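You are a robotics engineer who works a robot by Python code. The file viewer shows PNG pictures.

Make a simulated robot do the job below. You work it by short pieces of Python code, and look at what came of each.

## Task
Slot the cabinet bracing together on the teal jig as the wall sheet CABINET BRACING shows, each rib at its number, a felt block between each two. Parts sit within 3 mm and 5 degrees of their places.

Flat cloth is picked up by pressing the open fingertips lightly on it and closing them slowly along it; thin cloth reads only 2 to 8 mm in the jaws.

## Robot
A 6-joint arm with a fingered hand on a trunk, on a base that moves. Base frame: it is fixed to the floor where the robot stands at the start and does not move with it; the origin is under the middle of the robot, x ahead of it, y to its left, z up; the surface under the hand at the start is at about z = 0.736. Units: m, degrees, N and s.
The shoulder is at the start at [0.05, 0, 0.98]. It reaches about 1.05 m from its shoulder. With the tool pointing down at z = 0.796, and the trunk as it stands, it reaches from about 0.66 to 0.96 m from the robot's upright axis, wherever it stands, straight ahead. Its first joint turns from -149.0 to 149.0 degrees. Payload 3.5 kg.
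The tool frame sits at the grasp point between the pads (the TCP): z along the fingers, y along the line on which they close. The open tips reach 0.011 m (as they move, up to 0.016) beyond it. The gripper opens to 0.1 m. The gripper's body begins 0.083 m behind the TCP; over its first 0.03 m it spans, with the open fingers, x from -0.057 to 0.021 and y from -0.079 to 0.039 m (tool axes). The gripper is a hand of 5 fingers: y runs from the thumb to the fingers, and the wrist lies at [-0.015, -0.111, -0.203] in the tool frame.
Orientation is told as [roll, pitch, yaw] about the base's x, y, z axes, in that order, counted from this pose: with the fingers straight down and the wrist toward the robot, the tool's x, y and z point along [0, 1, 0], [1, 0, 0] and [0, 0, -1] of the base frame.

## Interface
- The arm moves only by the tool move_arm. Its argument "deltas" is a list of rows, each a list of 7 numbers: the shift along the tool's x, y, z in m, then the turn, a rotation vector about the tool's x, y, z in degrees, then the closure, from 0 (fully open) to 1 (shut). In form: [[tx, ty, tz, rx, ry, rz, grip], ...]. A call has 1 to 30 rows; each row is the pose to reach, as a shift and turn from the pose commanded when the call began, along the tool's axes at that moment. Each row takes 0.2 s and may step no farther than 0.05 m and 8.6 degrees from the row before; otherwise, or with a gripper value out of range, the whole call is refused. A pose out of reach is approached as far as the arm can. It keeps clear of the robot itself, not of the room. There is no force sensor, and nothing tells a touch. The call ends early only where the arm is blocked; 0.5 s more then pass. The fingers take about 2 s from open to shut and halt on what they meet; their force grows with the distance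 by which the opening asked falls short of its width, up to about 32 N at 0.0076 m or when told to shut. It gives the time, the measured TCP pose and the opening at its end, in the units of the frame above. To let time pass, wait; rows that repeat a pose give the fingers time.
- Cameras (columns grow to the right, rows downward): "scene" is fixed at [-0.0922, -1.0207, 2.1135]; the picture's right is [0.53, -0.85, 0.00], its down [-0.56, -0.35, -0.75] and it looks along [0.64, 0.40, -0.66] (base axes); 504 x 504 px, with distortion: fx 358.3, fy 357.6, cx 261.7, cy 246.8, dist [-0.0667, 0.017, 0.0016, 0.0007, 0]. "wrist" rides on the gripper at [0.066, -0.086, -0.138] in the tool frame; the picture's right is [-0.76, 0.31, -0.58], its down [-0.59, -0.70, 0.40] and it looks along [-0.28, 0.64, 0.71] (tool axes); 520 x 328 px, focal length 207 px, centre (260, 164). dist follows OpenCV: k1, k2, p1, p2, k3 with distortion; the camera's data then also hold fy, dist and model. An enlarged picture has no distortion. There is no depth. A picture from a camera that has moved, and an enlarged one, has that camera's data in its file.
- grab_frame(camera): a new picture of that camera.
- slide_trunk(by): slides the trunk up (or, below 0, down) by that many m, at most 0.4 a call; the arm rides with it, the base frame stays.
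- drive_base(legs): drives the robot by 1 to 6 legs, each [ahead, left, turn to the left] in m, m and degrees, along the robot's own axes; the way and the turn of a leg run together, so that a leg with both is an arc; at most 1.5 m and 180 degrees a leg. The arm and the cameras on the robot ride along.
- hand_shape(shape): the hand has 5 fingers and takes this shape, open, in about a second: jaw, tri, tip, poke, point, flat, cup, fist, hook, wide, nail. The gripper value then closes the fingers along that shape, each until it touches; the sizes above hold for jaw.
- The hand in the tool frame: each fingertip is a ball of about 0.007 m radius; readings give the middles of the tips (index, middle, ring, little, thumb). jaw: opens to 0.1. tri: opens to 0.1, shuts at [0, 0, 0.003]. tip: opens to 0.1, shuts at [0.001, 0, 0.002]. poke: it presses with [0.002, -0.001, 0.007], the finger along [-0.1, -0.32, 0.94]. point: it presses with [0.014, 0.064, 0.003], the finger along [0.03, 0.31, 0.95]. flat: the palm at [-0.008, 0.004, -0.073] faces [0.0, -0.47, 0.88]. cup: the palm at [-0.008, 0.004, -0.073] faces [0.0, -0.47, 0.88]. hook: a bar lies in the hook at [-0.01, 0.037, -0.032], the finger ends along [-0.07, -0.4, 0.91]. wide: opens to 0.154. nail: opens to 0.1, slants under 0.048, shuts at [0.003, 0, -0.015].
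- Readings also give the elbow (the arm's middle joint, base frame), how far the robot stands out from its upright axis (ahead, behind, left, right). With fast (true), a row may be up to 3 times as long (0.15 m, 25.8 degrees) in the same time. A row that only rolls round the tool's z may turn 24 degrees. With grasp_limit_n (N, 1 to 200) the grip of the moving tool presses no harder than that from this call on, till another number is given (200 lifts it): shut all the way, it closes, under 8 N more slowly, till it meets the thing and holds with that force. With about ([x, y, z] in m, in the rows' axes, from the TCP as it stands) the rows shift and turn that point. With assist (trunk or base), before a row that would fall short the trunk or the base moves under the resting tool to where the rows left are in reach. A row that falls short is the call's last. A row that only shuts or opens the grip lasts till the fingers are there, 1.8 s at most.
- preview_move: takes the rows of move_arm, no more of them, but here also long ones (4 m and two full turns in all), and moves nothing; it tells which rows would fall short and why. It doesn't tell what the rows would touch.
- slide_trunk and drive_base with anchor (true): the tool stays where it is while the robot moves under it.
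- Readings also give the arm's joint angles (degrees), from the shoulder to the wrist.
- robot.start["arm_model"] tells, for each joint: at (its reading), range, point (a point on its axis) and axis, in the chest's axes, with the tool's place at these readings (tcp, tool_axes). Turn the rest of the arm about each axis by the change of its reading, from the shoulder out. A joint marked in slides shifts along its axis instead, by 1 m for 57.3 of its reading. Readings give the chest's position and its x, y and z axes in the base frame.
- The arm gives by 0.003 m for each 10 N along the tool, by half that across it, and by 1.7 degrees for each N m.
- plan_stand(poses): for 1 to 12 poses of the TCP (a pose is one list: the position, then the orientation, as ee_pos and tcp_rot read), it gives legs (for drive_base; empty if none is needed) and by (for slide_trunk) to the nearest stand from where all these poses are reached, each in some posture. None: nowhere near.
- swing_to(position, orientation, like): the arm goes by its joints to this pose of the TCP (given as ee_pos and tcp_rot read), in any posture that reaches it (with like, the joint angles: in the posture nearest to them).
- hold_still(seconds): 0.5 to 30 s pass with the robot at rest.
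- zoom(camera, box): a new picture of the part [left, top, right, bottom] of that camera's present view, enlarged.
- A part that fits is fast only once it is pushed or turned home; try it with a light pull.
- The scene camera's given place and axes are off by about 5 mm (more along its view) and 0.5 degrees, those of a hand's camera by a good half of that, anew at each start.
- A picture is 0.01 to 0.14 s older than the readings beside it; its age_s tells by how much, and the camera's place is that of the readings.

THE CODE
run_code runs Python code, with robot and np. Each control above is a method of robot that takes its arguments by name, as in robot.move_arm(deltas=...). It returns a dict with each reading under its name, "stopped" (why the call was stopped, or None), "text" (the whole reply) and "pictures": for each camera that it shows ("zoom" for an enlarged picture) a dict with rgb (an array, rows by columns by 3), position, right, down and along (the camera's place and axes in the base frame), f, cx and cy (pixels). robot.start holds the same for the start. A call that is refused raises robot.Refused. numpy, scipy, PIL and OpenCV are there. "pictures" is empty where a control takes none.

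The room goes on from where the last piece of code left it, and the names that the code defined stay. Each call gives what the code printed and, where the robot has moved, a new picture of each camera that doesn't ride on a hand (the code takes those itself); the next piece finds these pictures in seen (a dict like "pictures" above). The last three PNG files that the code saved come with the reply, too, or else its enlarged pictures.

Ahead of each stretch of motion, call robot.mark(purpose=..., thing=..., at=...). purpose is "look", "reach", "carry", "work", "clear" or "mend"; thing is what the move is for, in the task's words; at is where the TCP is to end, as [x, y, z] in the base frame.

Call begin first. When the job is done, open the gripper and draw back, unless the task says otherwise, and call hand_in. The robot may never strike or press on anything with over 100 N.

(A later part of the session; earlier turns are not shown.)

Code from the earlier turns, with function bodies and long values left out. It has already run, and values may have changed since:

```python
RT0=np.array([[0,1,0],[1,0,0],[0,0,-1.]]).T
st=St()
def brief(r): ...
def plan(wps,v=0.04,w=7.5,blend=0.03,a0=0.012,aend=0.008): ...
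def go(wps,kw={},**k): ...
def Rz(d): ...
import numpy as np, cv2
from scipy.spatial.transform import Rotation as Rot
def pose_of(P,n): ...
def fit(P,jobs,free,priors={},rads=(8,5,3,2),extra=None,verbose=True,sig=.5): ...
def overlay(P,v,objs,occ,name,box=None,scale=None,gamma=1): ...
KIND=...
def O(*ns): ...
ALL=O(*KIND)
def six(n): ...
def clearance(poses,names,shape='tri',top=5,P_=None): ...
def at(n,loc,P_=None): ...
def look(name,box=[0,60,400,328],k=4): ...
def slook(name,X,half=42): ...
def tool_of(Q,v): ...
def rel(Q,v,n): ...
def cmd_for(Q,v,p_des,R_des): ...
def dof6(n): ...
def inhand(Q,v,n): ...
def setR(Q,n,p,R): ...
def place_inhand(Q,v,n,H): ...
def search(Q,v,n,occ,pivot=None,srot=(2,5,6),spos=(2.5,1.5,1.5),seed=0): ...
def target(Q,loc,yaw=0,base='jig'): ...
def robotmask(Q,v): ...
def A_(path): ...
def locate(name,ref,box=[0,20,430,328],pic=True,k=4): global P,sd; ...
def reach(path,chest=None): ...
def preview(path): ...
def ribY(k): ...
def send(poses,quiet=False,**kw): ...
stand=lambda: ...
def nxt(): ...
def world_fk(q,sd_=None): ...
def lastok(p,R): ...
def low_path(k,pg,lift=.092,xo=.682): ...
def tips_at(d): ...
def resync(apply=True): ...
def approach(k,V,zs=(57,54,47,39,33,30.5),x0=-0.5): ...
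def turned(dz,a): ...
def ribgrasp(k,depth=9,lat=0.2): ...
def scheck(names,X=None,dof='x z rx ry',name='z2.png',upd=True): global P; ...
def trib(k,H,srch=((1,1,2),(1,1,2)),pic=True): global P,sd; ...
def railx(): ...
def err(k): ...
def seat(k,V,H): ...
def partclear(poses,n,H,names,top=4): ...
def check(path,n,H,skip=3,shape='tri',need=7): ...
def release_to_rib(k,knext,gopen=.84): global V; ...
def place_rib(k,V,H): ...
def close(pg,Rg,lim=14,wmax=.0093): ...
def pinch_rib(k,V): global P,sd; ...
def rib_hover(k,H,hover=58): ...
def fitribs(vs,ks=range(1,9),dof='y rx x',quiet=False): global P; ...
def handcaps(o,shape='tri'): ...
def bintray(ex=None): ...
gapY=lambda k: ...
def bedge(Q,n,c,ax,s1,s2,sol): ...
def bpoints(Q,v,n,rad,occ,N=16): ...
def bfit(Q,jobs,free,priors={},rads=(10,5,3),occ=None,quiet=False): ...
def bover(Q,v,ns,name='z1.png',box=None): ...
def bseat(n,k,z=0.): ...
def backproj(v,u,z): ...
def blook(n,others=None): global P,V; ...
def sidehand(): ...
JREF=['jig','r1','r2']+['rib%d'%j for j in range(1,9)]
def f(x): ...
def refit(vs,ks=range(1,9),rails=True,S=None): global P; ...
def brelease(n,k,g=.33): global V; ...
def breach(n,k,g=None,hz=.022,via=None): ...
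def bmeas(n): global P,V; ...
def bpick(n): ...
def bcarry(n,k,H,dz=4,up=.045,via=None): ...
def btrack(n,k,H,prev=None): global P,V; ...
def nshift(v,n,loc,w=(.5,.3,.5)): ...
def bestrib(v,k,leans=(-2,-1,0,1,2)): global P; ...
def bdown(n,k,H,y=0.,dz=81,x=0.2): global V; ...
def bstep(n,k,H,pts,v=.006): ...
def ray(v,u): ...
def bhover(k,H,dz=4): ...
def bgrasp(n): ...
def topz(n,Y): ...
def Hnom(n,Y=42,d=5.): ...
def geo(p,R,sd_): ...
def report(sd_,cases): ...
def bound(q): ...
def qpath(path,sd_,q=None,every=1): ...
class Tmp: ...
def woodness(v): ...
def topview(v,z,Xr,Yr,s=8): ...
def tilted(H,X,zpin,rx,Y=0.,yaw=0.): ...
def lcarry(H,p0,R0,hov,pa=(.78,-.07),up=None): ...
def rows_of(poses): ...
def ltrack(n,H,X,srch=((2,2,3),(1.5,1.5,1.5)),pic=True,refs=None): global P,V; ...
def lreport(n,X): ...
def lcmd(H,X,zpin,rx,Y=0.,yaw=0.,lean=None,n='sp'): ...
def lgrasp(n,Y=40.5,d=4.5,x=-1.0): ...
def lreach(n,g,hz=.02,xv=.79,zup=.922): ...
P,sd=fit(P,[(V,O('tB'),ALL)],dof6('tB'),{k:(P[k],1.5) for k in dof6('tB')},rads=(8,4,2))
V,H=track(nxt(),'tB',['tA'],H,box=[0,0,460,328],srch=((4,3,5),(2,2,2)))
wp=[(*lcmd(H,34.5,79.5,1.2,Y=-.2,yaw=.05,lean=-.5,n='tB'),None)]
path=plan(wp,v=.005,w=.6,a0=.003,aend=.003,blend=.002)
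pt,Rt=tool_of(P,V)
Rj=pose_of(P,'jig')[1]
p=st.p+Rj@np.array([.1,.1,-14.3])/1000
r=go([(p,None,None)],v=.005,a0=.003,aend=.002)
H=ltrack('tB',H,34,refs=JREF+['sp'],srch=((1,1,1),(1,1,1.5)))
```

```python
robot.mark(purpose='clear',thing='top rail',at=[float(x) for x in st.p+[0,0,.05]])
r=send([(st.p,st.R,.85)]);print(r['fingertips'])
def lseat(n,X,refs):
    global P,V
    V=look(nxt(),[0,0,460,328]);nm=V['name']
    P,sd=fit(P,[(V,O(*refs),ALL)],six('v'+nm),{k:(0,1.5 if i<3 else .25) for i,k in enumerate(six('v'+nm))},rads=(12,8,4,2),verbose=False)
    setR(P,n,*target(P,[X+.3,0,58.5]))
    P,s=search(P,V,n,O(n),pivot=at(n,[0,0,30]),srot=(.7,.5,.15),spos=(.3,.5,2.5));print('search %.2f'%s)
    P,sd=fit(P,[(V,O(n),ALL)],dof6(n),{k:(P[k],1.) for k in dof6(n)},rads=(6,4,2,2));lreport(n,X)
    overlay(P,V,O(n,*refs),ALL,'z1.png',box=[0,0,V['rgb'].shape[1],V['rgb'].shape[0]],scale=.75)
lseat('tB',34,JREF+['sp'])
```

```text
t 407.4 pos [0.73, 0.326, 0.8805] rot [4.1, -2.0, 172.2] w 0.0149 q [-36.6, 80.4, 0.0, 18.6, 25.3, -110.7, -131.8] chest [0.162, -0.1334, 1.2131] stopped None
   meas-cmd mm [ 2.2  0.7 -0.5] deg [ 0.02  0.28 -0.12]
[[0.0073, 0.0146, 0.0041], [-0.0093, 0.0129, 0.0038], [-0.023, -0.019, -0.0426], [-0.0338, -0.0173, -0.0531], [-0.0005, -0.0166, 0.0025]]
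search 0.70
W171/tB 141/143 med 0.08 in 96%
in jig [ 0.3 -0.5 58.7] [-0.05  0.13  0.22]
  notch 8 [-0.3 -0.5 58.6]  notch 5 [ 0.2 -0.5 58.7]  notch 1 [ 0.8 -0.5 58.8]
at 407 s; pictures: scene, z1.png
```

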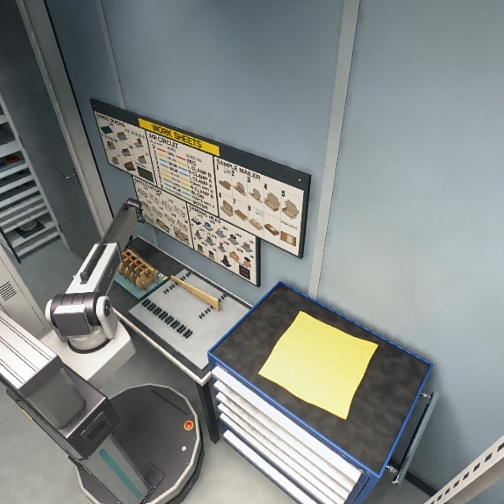

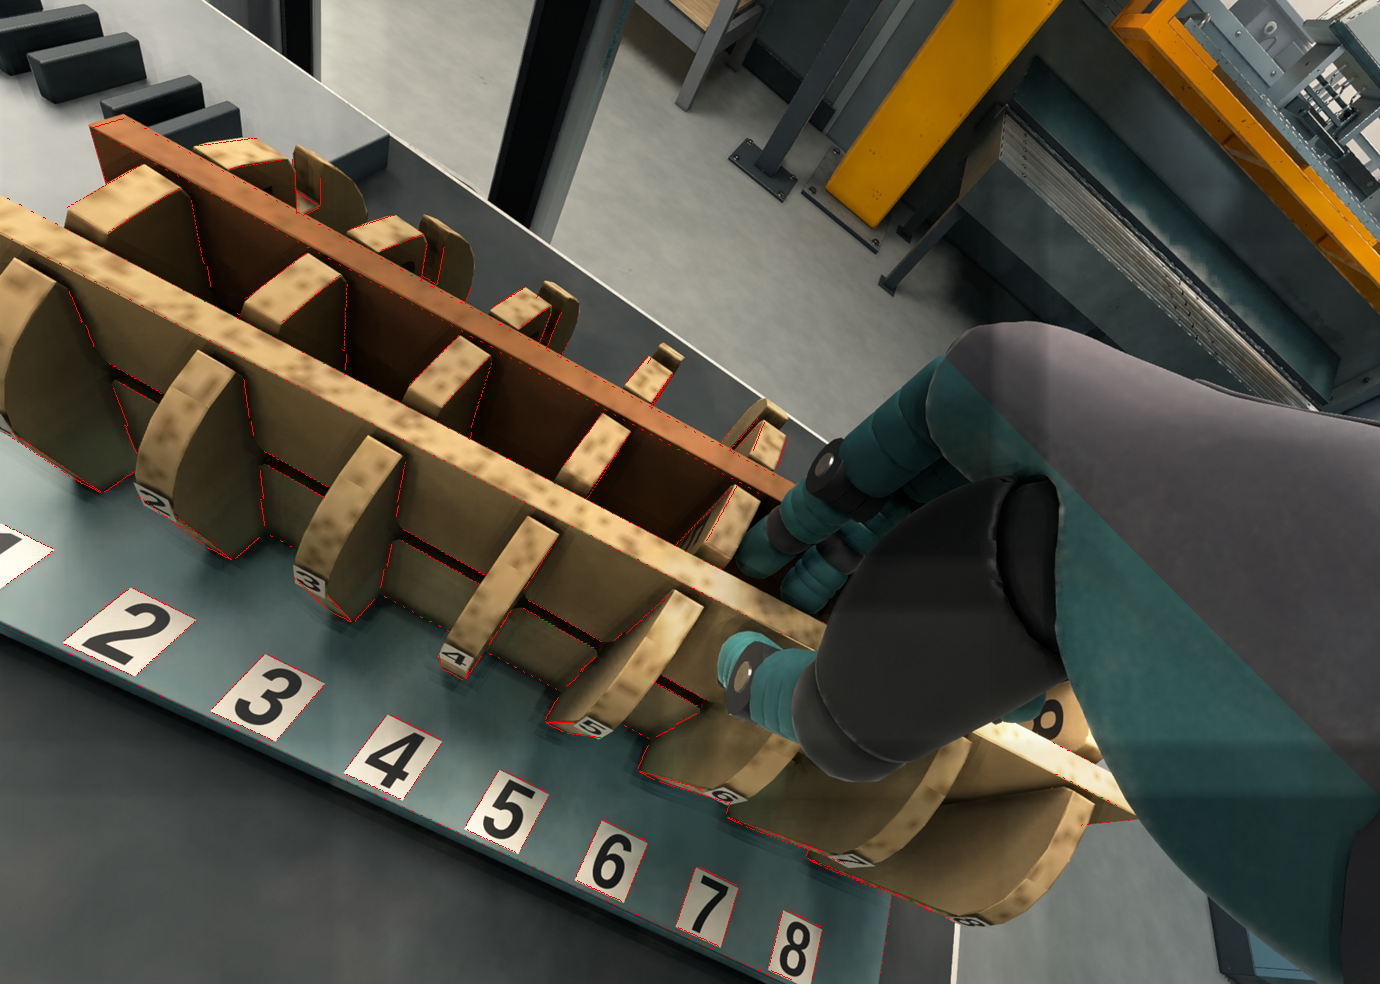

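```python
pg,Rg=lgrasp('tA',Y=41.);DB=.042
p0=st.p.copy();ph=pg+[DB,0,.027]
wp=[(np.r_[p0[:2]+[.002,0],.926],None,None),(np.r_[.745,.13,.914],Rz(105)@Rg,.81),(np.r_[.795,-.06,.865],Rz(30)@Rg,.81),(ph+[.003,.012,.005],Rz(2)@Rg,.81),(ph,Rg,.81)]
path=plan(wp,v=.042,w=8,blend=.02,aend=.005,a0=.006)
path=[(p,R,.85 if p[2]<.915 and p[1]>.25 or i<6 else .81) for i,(p,R,g) in enumerate(path)]
print(len(path));Qs=qpath(path,stand(),every=3);print(Qs.min(0).round(1),Qs.max(0).round(1));reach(path)
clearance(path[2:],list(KIND),'tri');preview(path);print([g for _,_,g in path])
sb=(stand()[0]-DB,)+stand()[1:];Hn=Hnom('tA',41,4.5)
print('pick',geo(pg,Rg,sb),[np.round(geo(*tilted(Hn,-34,z,rx,yaw=yw),sb),3).tolist() for z,rx,yw in[(141,1,2),(120,-2,2),(64,-4.5,2)]])
```

```text
29
0 [0.728 0.325 0.887] yaw 172 [ -36.9   80.8    0.    18.5   25.  -110.8 -131.6] zone 23
3 [0.731 0.312 0.925] yaw 167 [ -35.3   83.4    0.    17.5   27.1 -111.4 -127.1] zone 18
6 [0.736 0.25  0.921] yaw 144 [ -28.5   82.7    0.    13.7   32.7 -101.3 -113.5] zone 12
9 [0.741 0.188 0.918] yaw 120 [ -21.7   81.8    0.     9.9   36.1  -89.9 -101.2] zone 13
12 [0.746 0.126 0.913] yaw 97 [-15.3  80.5   0.    6.3  37.5 -77.5 -89.3] zone 99
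15 [0.762 0.066 0.898] yaw 74 [ -9.8  78.2   0.    4.1  36.5 -65.  -76. ] zone 99
18 [0.777 0.007 0.882] yaw 50 [ -5.5  75.9   0.    2.5  32.3 -52.5 -59.6] zone 99
21 [ 0.793 -0.052  0.867] yaw 27 [ -2.4  73.7   0.    1.6  22.1 -41.3 -37. ] zone 99
24 [ 0.788 -0.113  0.852] yaw 5 [  0.   71.3   0.    0.7   5.1 -34.5  -8.1] zone 99
27 [ 0.784 -0.145  0.843] yaw -6 [  1.6  70.1   0.    0.5  -4.2 -33.1   6.5] zone 99
28 [ 0.782 -0.149  0.842] yaw -6 [  2.   69.8   0.    0.5  -4.7 -32.9   7.2] zone 99
[ -36.9   69.8    0.     0.5   -4.7 -113.  -131.6] [  2.   83.4   0.   18.5  37.5 -32.9   7.2]
boom 0.488..0.803 (0.480..0.811), wrist bend 33..113 (115)
clear mm: [('tA', 'thumb', 20.7), ('rib6', 'middle', 21.2), ('sp', 'middle', 22.5), ('sp', 'index', 26.1), ('rib5', 'index', 26.6)]
every row is in reach
[0.85, 0.85, 0.85, 0.85, 0.85, 0.85, 0.81, 0.81, 0.81, 0.81, 0.81, 0.81, 0.81, 0.81, 0.81, 0.81, 0.81, 0.81, 0.81, 0.81, 0.81, 0.81, 0.81, 0.81, 0.81, 0.81, 0.81, 0.81, 0.81]
pick (np.float64(0.49803214873542645), np.float64(30.18345141491699)) [[0.765, 111.812], [0.776, 111.867], [0.792, 109.406]]
at 407 s; pictures: scene
```

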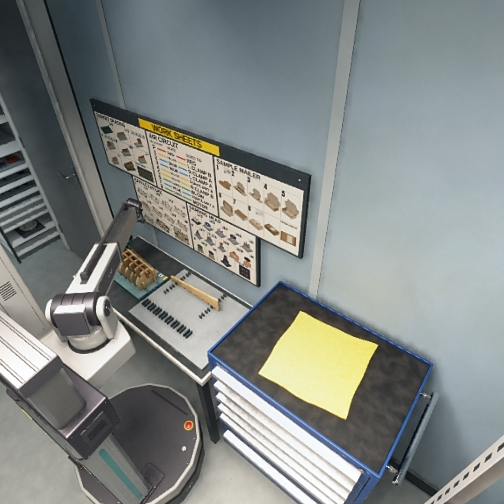

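```python
robot.mark(purpose='reach',thing='top rail',at=[float(x) for x in pg])
r=send(path)
r=robot.drive_base(legs=[[-DB,0.,0.]]);st.r=r;brief(r);print(r['robot x, y, heading'],r['fingertips']);resync()
V=locate(nxt(),['tA']);print(rel(P,V,'tA'),topz('tA',41))
S=slook('S'+nxt()[1:],at('jig',[0,0,80]),42);robotmask(P,S);overlay(P,S,O('sp','tB',*JREF),ALL,'z2.png')
```

```text
t 414.4 pos [0.7844, -0.1497, 0.8414] rot [0.1, 0.1, -6.3] w 0.0177 q [2.2, 69.9, 0.0, 0.5, -4.1, -33.1, 6.6] chest [0.1631, -0.1347, 1.2128] stopped None
   meas-cmd mm [ 2.  -0.5 -0.2] deg [ 0.11  0.09 -0.04]
t 415.6 pos [0.7412, -0.1507, 0.8418] rot [0.1, 0.1, -6.3] w 0.0177 q [2.2, 69.9, 0.0, 0.6, -4.1, -33.1, 6.6] chest [0.12, -0.1345, 1.2126] stopped None
[0.1188, -0.1325, -0.4] [[0.0081, 0.0159, 0.0041], [-0.0087, 0.017, 0.0043], [-0.0231, -0.0172, -0.0407], [-0.0335, -0.0153, -0.0486], [-0.0001, -0.0181, 0.0034]]
resync: dp [-40.5  -0.9   0.7] drot [0.09 0.06 0.04] len [1.5 1.5 1. ]
W172/tA 197/199 med 0.15 in 86%
vW172.0 0.28(0.33), vW172.1 -0.18(0.29), vW172.2 -0.41(0.19), vW172.3 -0.00(0.06), vW172.4 -0.21(0.07), vW172.5 0.06(0.04)
(array([-3.0087, 42.0419, 83.536 ]), array([   0.1495,   -0.0723, -179.9396])) 60.463966531935256
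at 416 s; pictures: scene, z1.png, z2.png
```

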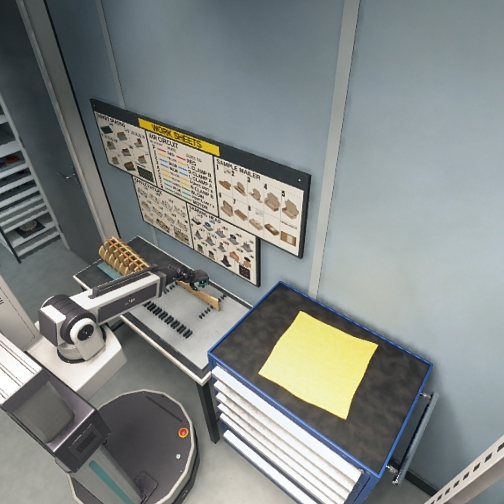

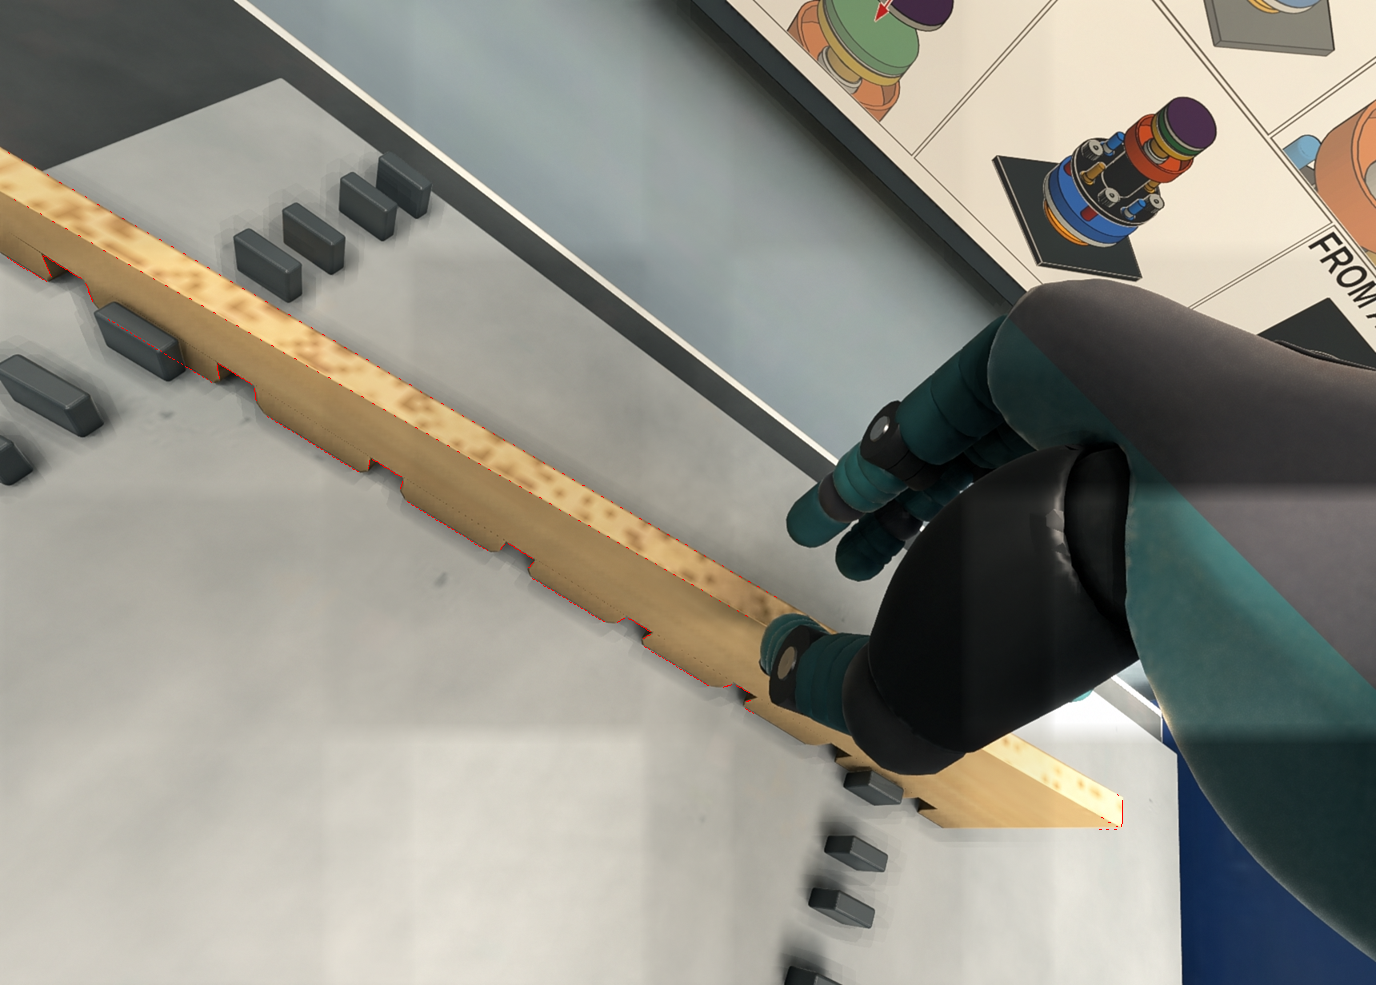

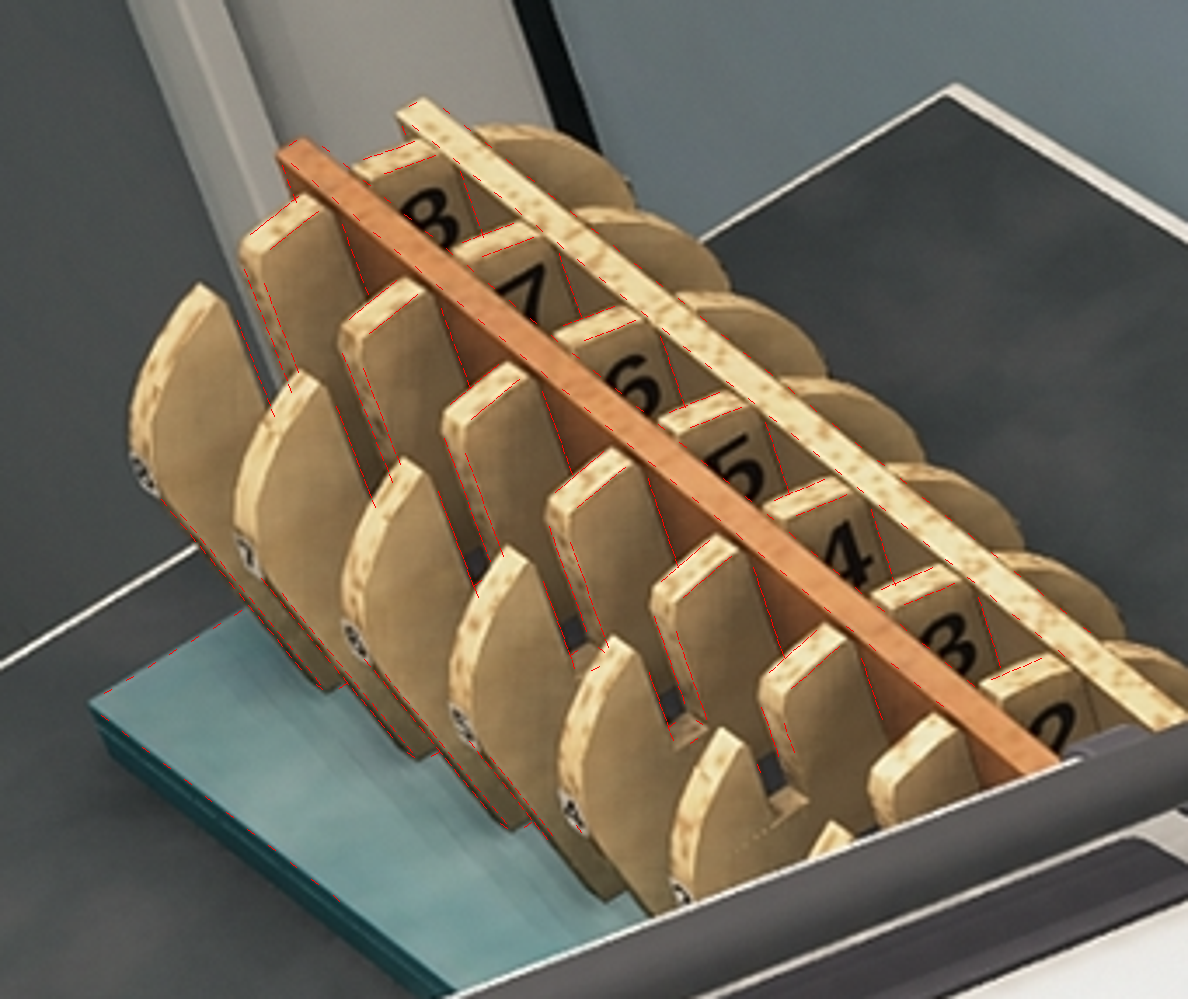

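```python
print(V['name'],*rel(P,V,'tA'))
pose=lgrasp('tA',Y=41.,d=5.2,x=-.7)
pg,Rg=cmd_for(P,V,*pose)
print(pg,st.p,np.degrees(Rot.from_matrix(Rg@st.R.T).as_rotvec()))
print(pose_of(P,'tA'))
overlay(P,V,O('tA'),ALL,'z1.png',box=[0,0,V['rgb'].shape[1],V['rgb'].shape[0]],scale=.75)
print(st.r['gripper_width'], st.r['joint angles'])
```

```text
W172 [-3.0087 42.0419 83.536 ] [   0.1495   -0.0723 -179.9396]
[ 0.7398 -0.1489  0.814 ] [ 0.7419 -0.1502  0.8423] [-0.1408  0.0881 -0.0605]
(array([ 0.7439, -0.1084,  0.7587]), array([[-0.994 , -0.1091,  0.    ],
       [ 0.1091, -0.994 ,  0.    ],
       [ 0.    ,  0.    ,  1.    ]]))
0.0177 [2.2, 69.9, 0.0, 0.6, -4.1, -33.1, 6.6]
at 416 s; pictures: z1.png
```

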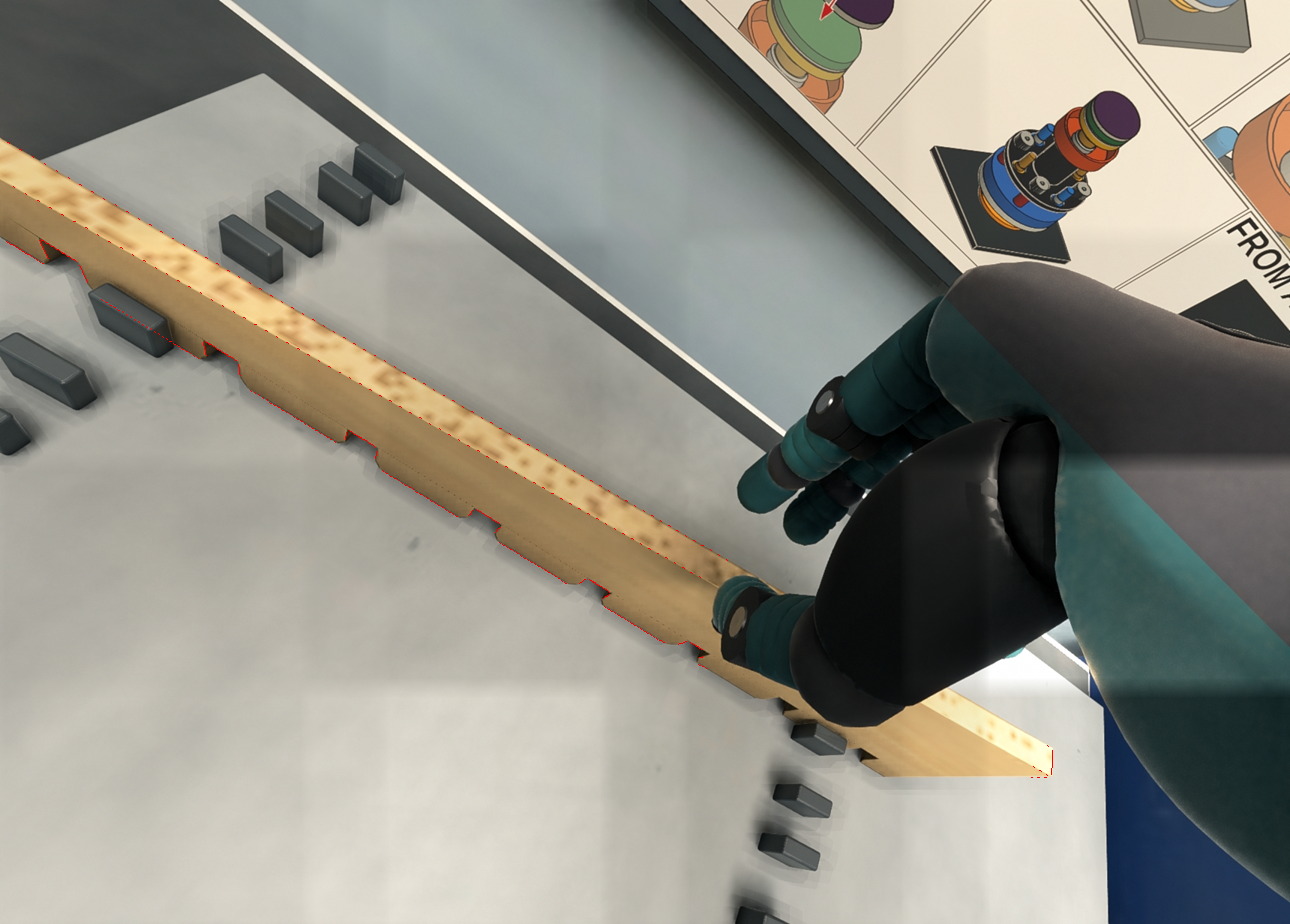

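```python
robot.mark(purpose='reach',thing='top rail',at=[float(x) for x in pg])
path=plan([(np.r_[pg[:2],pg[2]+.016],Rg,None),(pg,Rg,None)],v=.012,blend=.006,a0=.006,aend=.004)
print(len(path))
r=send(path)
V=locate(nxt(),['tA'])
print('tool in part',*rel(P,V,'tA'),topz('tA',41))
```

```text
4
t 416.7 pos [0.7399, -0.1496, 0.8147] rot [0.1, 0.1, -6.3] w 0.0177 q [2.1, 66.8, 0.0, 1.0, -4.6, -30.0, 7.2] chest [0.1205, -0.1345, 1.2126] stopped None
   meas-cmd mm [ 0.1 -0.7  0.7] deg [ 0.16 -0.06 -0.02]
W174/tA 210/216 med 0.16 in 88%
vW174.0 0.24(0.25), vW174.1 0.01(0.21), vW174.2 0.27(0.13), vW174.3 -0.11(0.05), vW174.4 0.09(0.06), vW174.5 -0.02(0.02)
tool in part [-0.63   41.3377 56.158 ] [ -0.0668  -0.1253 179.9675] 60.463966531935256
at 417 s; pictures: scene, z1.png
```

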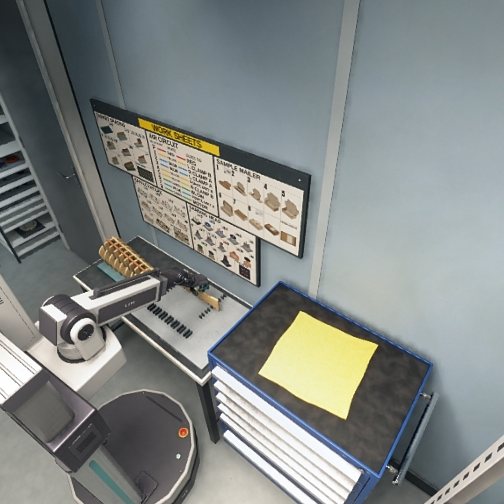

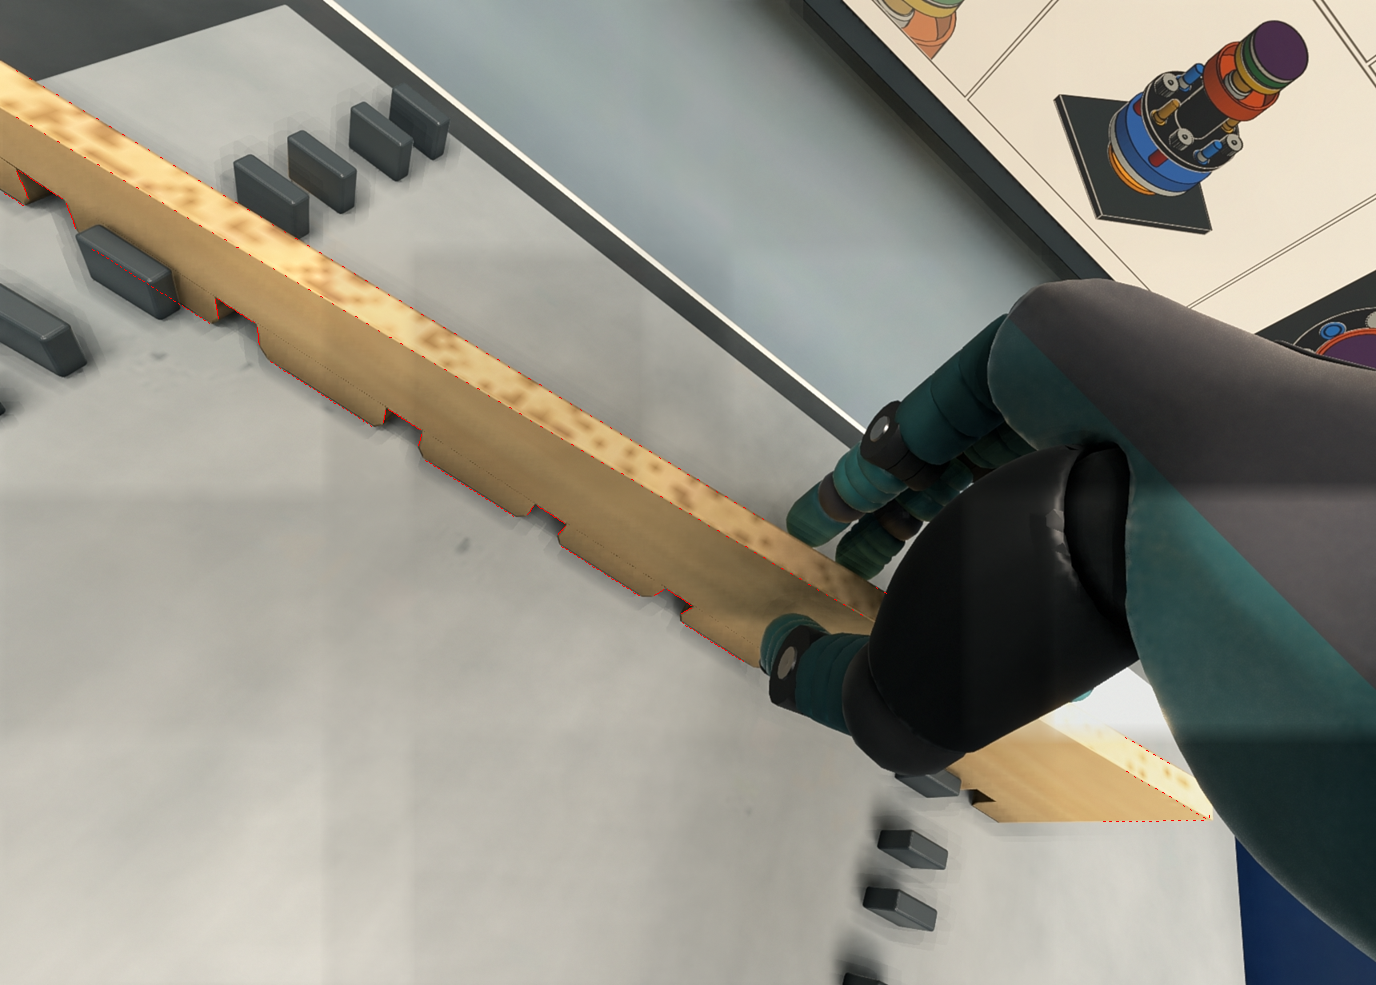

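```python
pg,Rg=cmd_for(P,V,*lgrasp('tA',Y=41.,d=5.3,x=-.7))
print((pg-st.p)*1000)
r=close(pg,Rg,14)
P0=dict(P)
V=look(nxt(),[0,0,460,328]);nm=V['name']
for i,k in enumerate(six('v'+nm)): P[k]=P['vW174.%d'%i]
P,sd=fit(P,[(V,O('tA'),ALL)],dof6('tA'),{},rads=(8,6,4,2,2))
print('tool in part',*[x.round(2) for x in rel(P,V,'tA')]); print([round(P[k]-P0[k],2) for k in dof6('tA')])
overlay(P,V,O('tA'),ALL,'z1.png',box=[0,0,V['rgb'].shape[1],V['rgb'].shape[0]],scale=.75)
H=inhand(P,V,'tA')
```

```text
[ 0.1065  0.328  -0.994 ]
closed 0.0045 [[0.0085, 0.0086, 0.0037], [-0.0088, 0.0095, 0.0035], [-0.0226, -0.0162, -0.0418], [-0.0335, -0.0153, -0.0486], [-0.0002, -0.0105, 0.0037]]
W175/tA 206/209 med 0.16 in 89%
tool in part [-1.35 40.24 54.84] [  -0.12   -0.19 -179.92]
[np.float64(0.21), np.float64(-0.71), np.float64(-0.47), np.float64(-0.05), np.float64(-0.01), np.float64(-0.1)]
at 418 s; pictures: scene, z1.png
```

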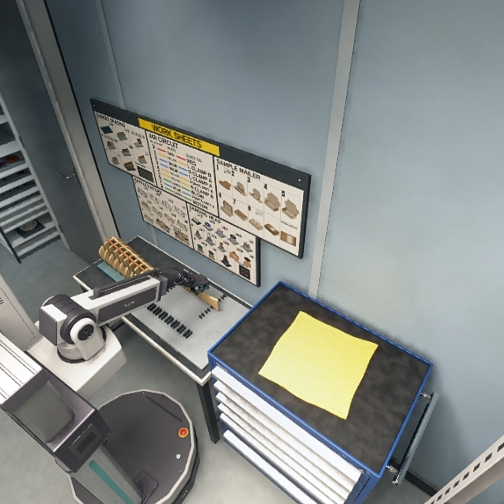

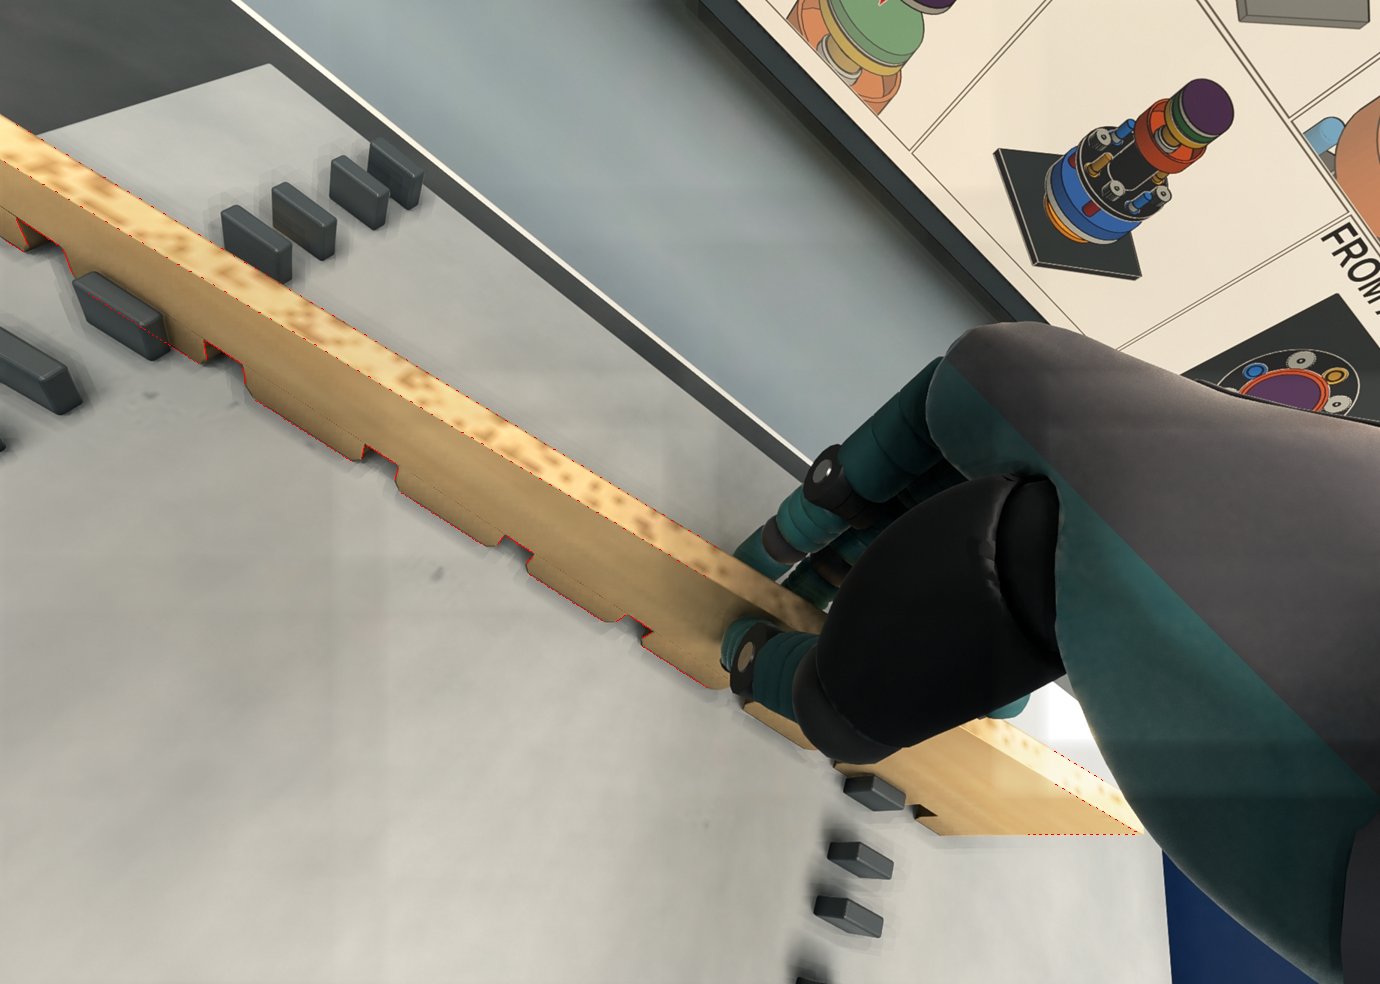

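```python
hov=tilted(H,-33.8,141,4.)
robot.mark(purpose='carry',thing='top rail',at=[float(x) for x in tilted(H,-33.8,66,0)[0]])
p0=st.p.copy()
path=plan([(p0+[0,0,.022],None,None),(p0+[.028,.012,.095],None,None)],v=.02,blend=.008,a0=.005,aend=.012)
qpath(path,stand(),every=2)
r=send(path)
print(r['fingertips'])
V=look(nxt(),[0,0,460,328]);nm=V['name']
for i,k in enumerate(six('v'+nm)): P[k]=0.
place_inhand(P,V,'tA',H)
P,s=search(P,V,'tA',O('tA'),srot=(4,3,5),spos=(2,2,2));print('search',s)
P,sd=fit(P,[(V,O('tA'),ALL)],dof6('tA'),{},rads=(6,4,2,2))
print('tool in part',*[x.round(2) for x in rel(P,V,'tA')])
overlay(P,V,O('tA'),ALL,'z1.png',box=[0,0,V['rgb'].shape[1],V['rgb'].shape[0]],scale=.75)
H1=inhand(P,V,'tA')
```

```text
0 [ 0.74  -0.149  0.818] yaw -6 [  1.5  67.3   0.    0.9  -5.2 -30.7   7.9] zone 99
2 [ 0.744 -0.147  0.845] yaw -6 [  1.3  70.5   0.    0.6  -5.  -33.9   7.8] zone 99
4 [ 0.757 -0.141  0.88 ] yaw -6 [  0.6  74.8   0.    0.7  -5.2 -38.3   8.3] zone 99
6 [ 0.768 -0.137  0.908] yaw -6 [ -0.   78.3   0.    0.9  -5.4 -41.7   8.7] zone 99
t 419.6 pos [0.7712, -0.1355, 0.9073] rot [0.0, 0.2, -6.3] w 0.0029 q [0.3, 78.1, 0.0, 1.1, -5.2, -41.5, 8.5] chest [0.121, -0.1333, 1.213] stopped None
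   meas-cmd mm [ 3.3  1.1 -0.7] deg [-0.01 -0.07 -0.05]
[[0.0074, 0.009, 0.0027], [-0.0081, 0.0077, 0.0036], [-0.0231, -0.0192, -0.0544], [-0.0312, -0.0179, -0.0632], [-0.0002, -0.0105, 0.0037]]
search 0.9648469208427657
W176/tA 212/212 med 0.25 in 88%
tool in part [-1.87 40.27 54.5 ] [   1.15   -0.03 -179.67]
at 420 s; pictures: scene, z1.png
```

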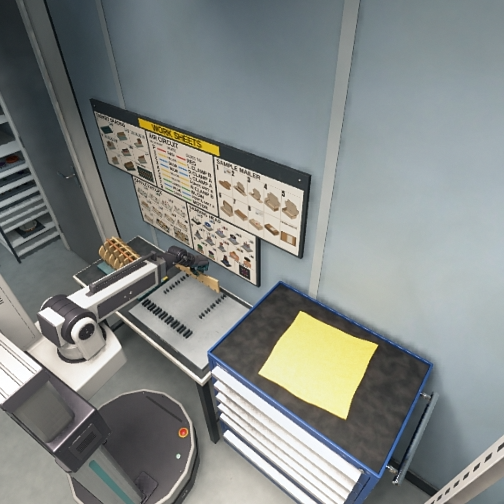

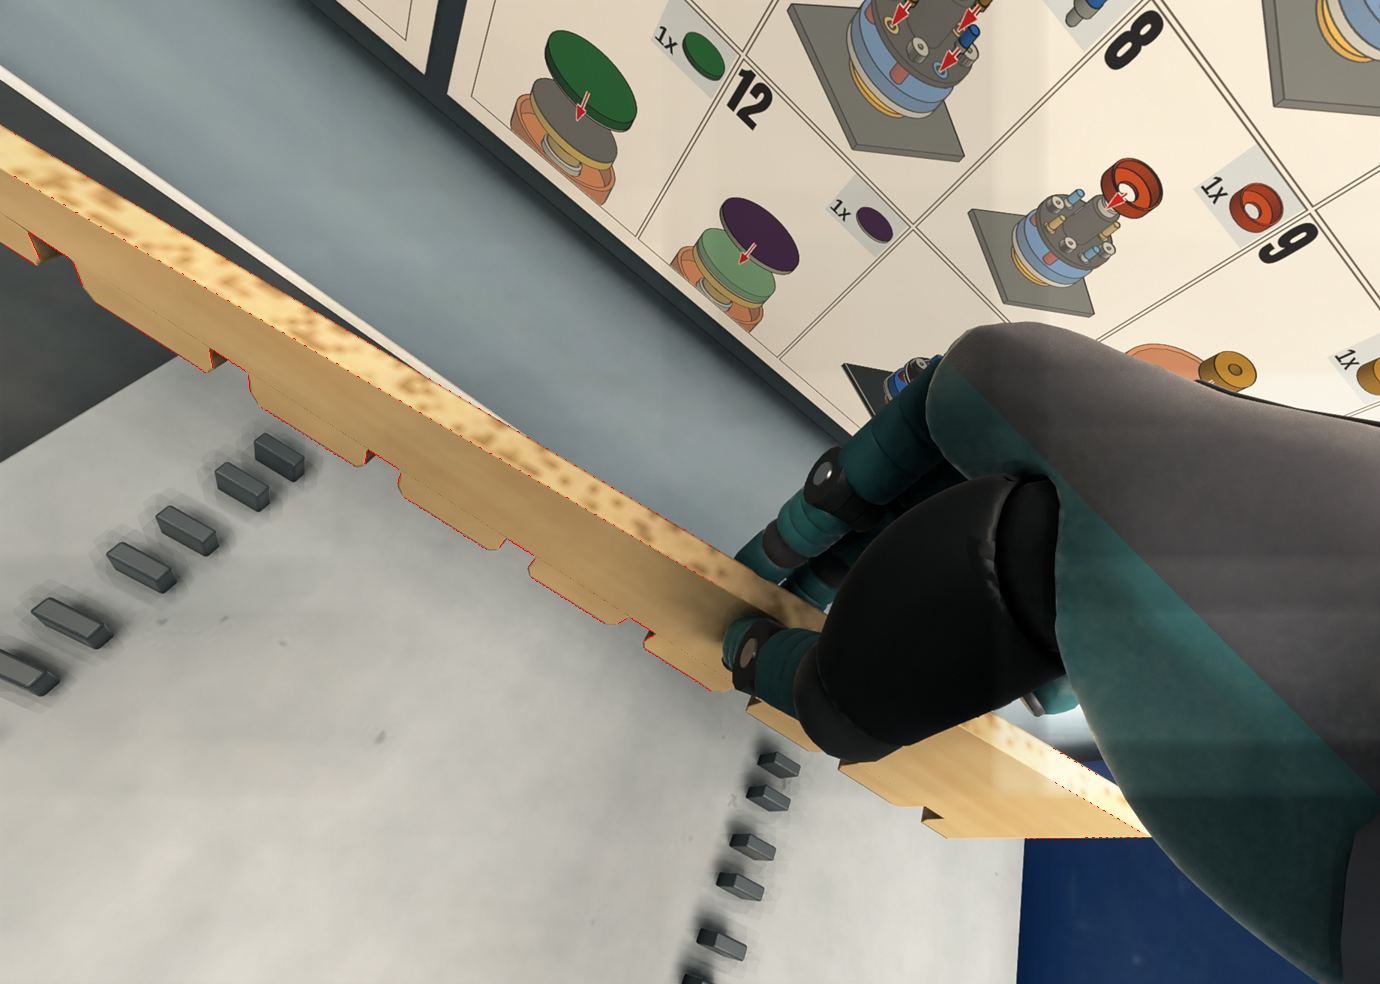

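```python
H=H1
resync(False)
hov=tilted(H,-33.8,141,1.5)
print(hov[0],Rot.from_matrix(hov[1]@RT0.T).as_euler('xyz',degrees=True))
path=lcarry(H,st.p,st.R,hov,pa=(.765,-.07))
qpath(path,stand(),every=2)
check(path,'tA',H,skip=0,need=4)
# with more droop
def droopH(H,a):
    piv=np.array([0,.0403,.0545-.003])
    Rx=Rot.from_euler('x',a,degrees=True).as_matrix()
    R2=H[1]@Rx; p2=H[0]+H[1]@piv-R2@piv
    return p2,R2
for a in (5,-3): partclear(A_(path),'tA',droopH(H,a),list(KIND))
preview(path)
print(list(KIND))
```

```text
resync: dp [ 0.2 -0.5 -0.2] drot [ 0.   -0.02  0.01] len [1.5 1.5 1. ]
[0.6605 0.332  0.9555] [ -0.3536  -0.0169 173.0641]
0 [ 0.768 -0.134  0.909] yaw -5 [  0.1  78.3   0.    0.9  -3.9 -41.7   6.3] zone 99
2 [ 0.767 -0.117  0.917] yaw 4 [  0.2  79.2   0.    0.9   3.9 -42.6  -6.6] zone 99
4 [ 0.766 -0.089  0.929] yaw 19 [  0.   80.8   0.    1.2  15.5 -46.6 -26.2] zone 99
6 [ 0.763 -0.058  0.939] yaw 33 [ -0.9  82.1   0.    1.8  23.9 -52.4 -42.3] zone 99
8 [ 0.757 -0.018  0.945] yaw 48 [ -3.2  83.    0.    2.7  29.6 -58.6 -55.1] zone 99
10 [0.751 0.023 0.951] yaw 62 [ -6.   83.9   0.    3.8  33.3 -65.4 -65.9] zone 99
12 [0.745 0.063 0.957] yaw 77 [ -9.1  84.7   0.    5.2  35.6 -72.5 -75.4] zone 99
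14 [0.739 0.103 0.963] yaw 91 [-12.7  85.5   0.    6.8  36.8 -79.6 -84.1] zone 99
16 [0.729 0.145 0.967] yaw 106 [-16.8  86.1   0.    8.5  37.  -86.3 -92.2] zone 99
18 [0.71  0.191 0.967] yaw 120 [-21.7  86.2   0.    9.9  36.5 -92.2 -99.8] zone 9
20 [0.692 0.236 0.966] yaw 135 [ -26.8   86.3    0.    11.5   35.2  -97.8 -107.5] zone 10
22 [0.674 0.281 0.966] yaw 150 [ -32.    86.4    0.    13.3   33.2 -103.2 -115.2] zone 13
24 [0.661 0.318 0.965] yaw 163 [ -36.3   86.5    0.    15.    30.4 -108.1 -123.4] zone 17
26 [0.661 0.33  0.963] yaw 171 [ -37.9   86.4    0.    16.    27.9 -111.3 -129.5] zone 20
28 [0.661 0.332 0.955] yaw 173 [ -38.3   85.9    0.    16.2   27.3 -111.4 -131. ] zone 22
29 rows
boom 0.495..0.763 (0.480..0.811), wrist bend 42..112 (115)
part clear mm: [('rib8', 5.6), ('rib7', 10.5), ('sp', 10.6), ('rib6', 15.4)]
clear mm: [('rib6', 'thumb', 59.8), ('rib6', 'middle', 60.6), ('sp', 'thumb', 60.9), ('rib5', 'thumb', 64.0), ('rib6', 'index', 65.7)]
part clear mm: [('sp', 12.1), ('rib8', 14.1), ('tB', 14.3), ('rib7', 15.5)]
part clear mm: [('rib8', 0.8), ('sp', 4.6), ('rib7', 6.9), ('rib6', 14.1)]
every row is in reach
['jig', 'r1', 'r2', 'tA', 'tB', 'sp', 'rib1', 'rib2', 'rib3', 'rib4', 'rib5', 'rib6', 'rib7', 'rib8', 'b0', 'b1', 'b2', 'b3', 'b4', 'b5', 'b6']
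at 420 s; pictures: scene
```

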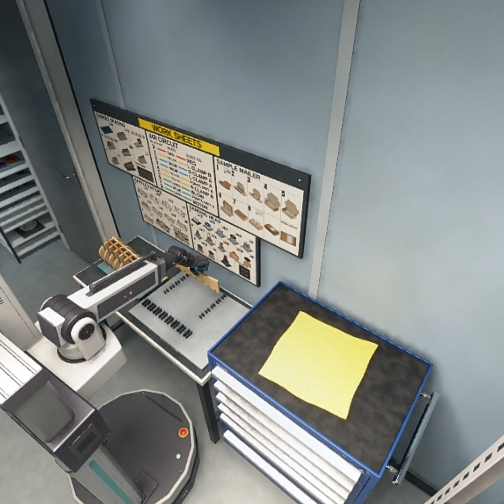

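```python
hov=tilted(H,-33.8,143,2.)
path=lcarry(H,st.p,st.R,hov,pa=(.765,-.07))
check(path,'tA',H,skip=0,need=5)
r=send(path)
print(r['fingertips'])
H=ltrack('tA',H,-34,srch=((4,3,4),(2,2,2)),refs=JREF+['sp','tB'])
```

```text
29 rows
boom 0.495..0.761 (0.480..0.811), wrist bend 42..112 (115)
part clear mm: [('rib8', 8.3), ('rib7', 12.9), ('sp', 13.6), ('rib6', 17.4)]
clear mm: [('rib6', 'thumb', 61.8), ('rib6', 'middle', 62.6), ('sp', 'thumb', 62.8), ('rib5', 'thumb', 65.8), ('rib6', 'index', 67.6)]
t 426.4 pos [0.6581, 0.3301, 0.957] rot [-0.8, -0.2, 173.2] w 0.0021 q [-37.7, 86.0, 0.0, 16.0, 27.6, -111.5, -131.4] chest [0.1212, -0.1338, 1.2125] stopped None
   meas-cmd mm [-2.4 -1.5 -0.4] deg [-0.03  0.19  0.14]
[[0.0086, 0.0081, 0.0019], [-0.0081, 0.0077, 0.0036], [-0.0231, -0.0192, -0.0544], [-0.0312, -0.0179, -0.0632], [0.0011, -0.0108, 0.0029]]
vW177.0 1.24(0.11), vW177.1 0.81(0.10), vW177.2 -0.54(0.09), vW177.3 0.27(0.02), vW177.4 0.30(0.02), vW177.5 0.24(0.02)
search 0.95
W177/tA 212/212 med 0.16 in 91%
tool in part [-1.92 40.65 54.45] [   2.2     0.25 -179.27]
in jig [ -1.8  -1.9 141.4] [ 3.    0.99 -0.5 ]
  notch 8 [ -0.4  -2.2 149.1]  notch 5 [ -1.6  -2.  142.5]  notch 1 [ -3.2  -1.7 133.7]
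at 426 s; pictures: scene, z1.png
```

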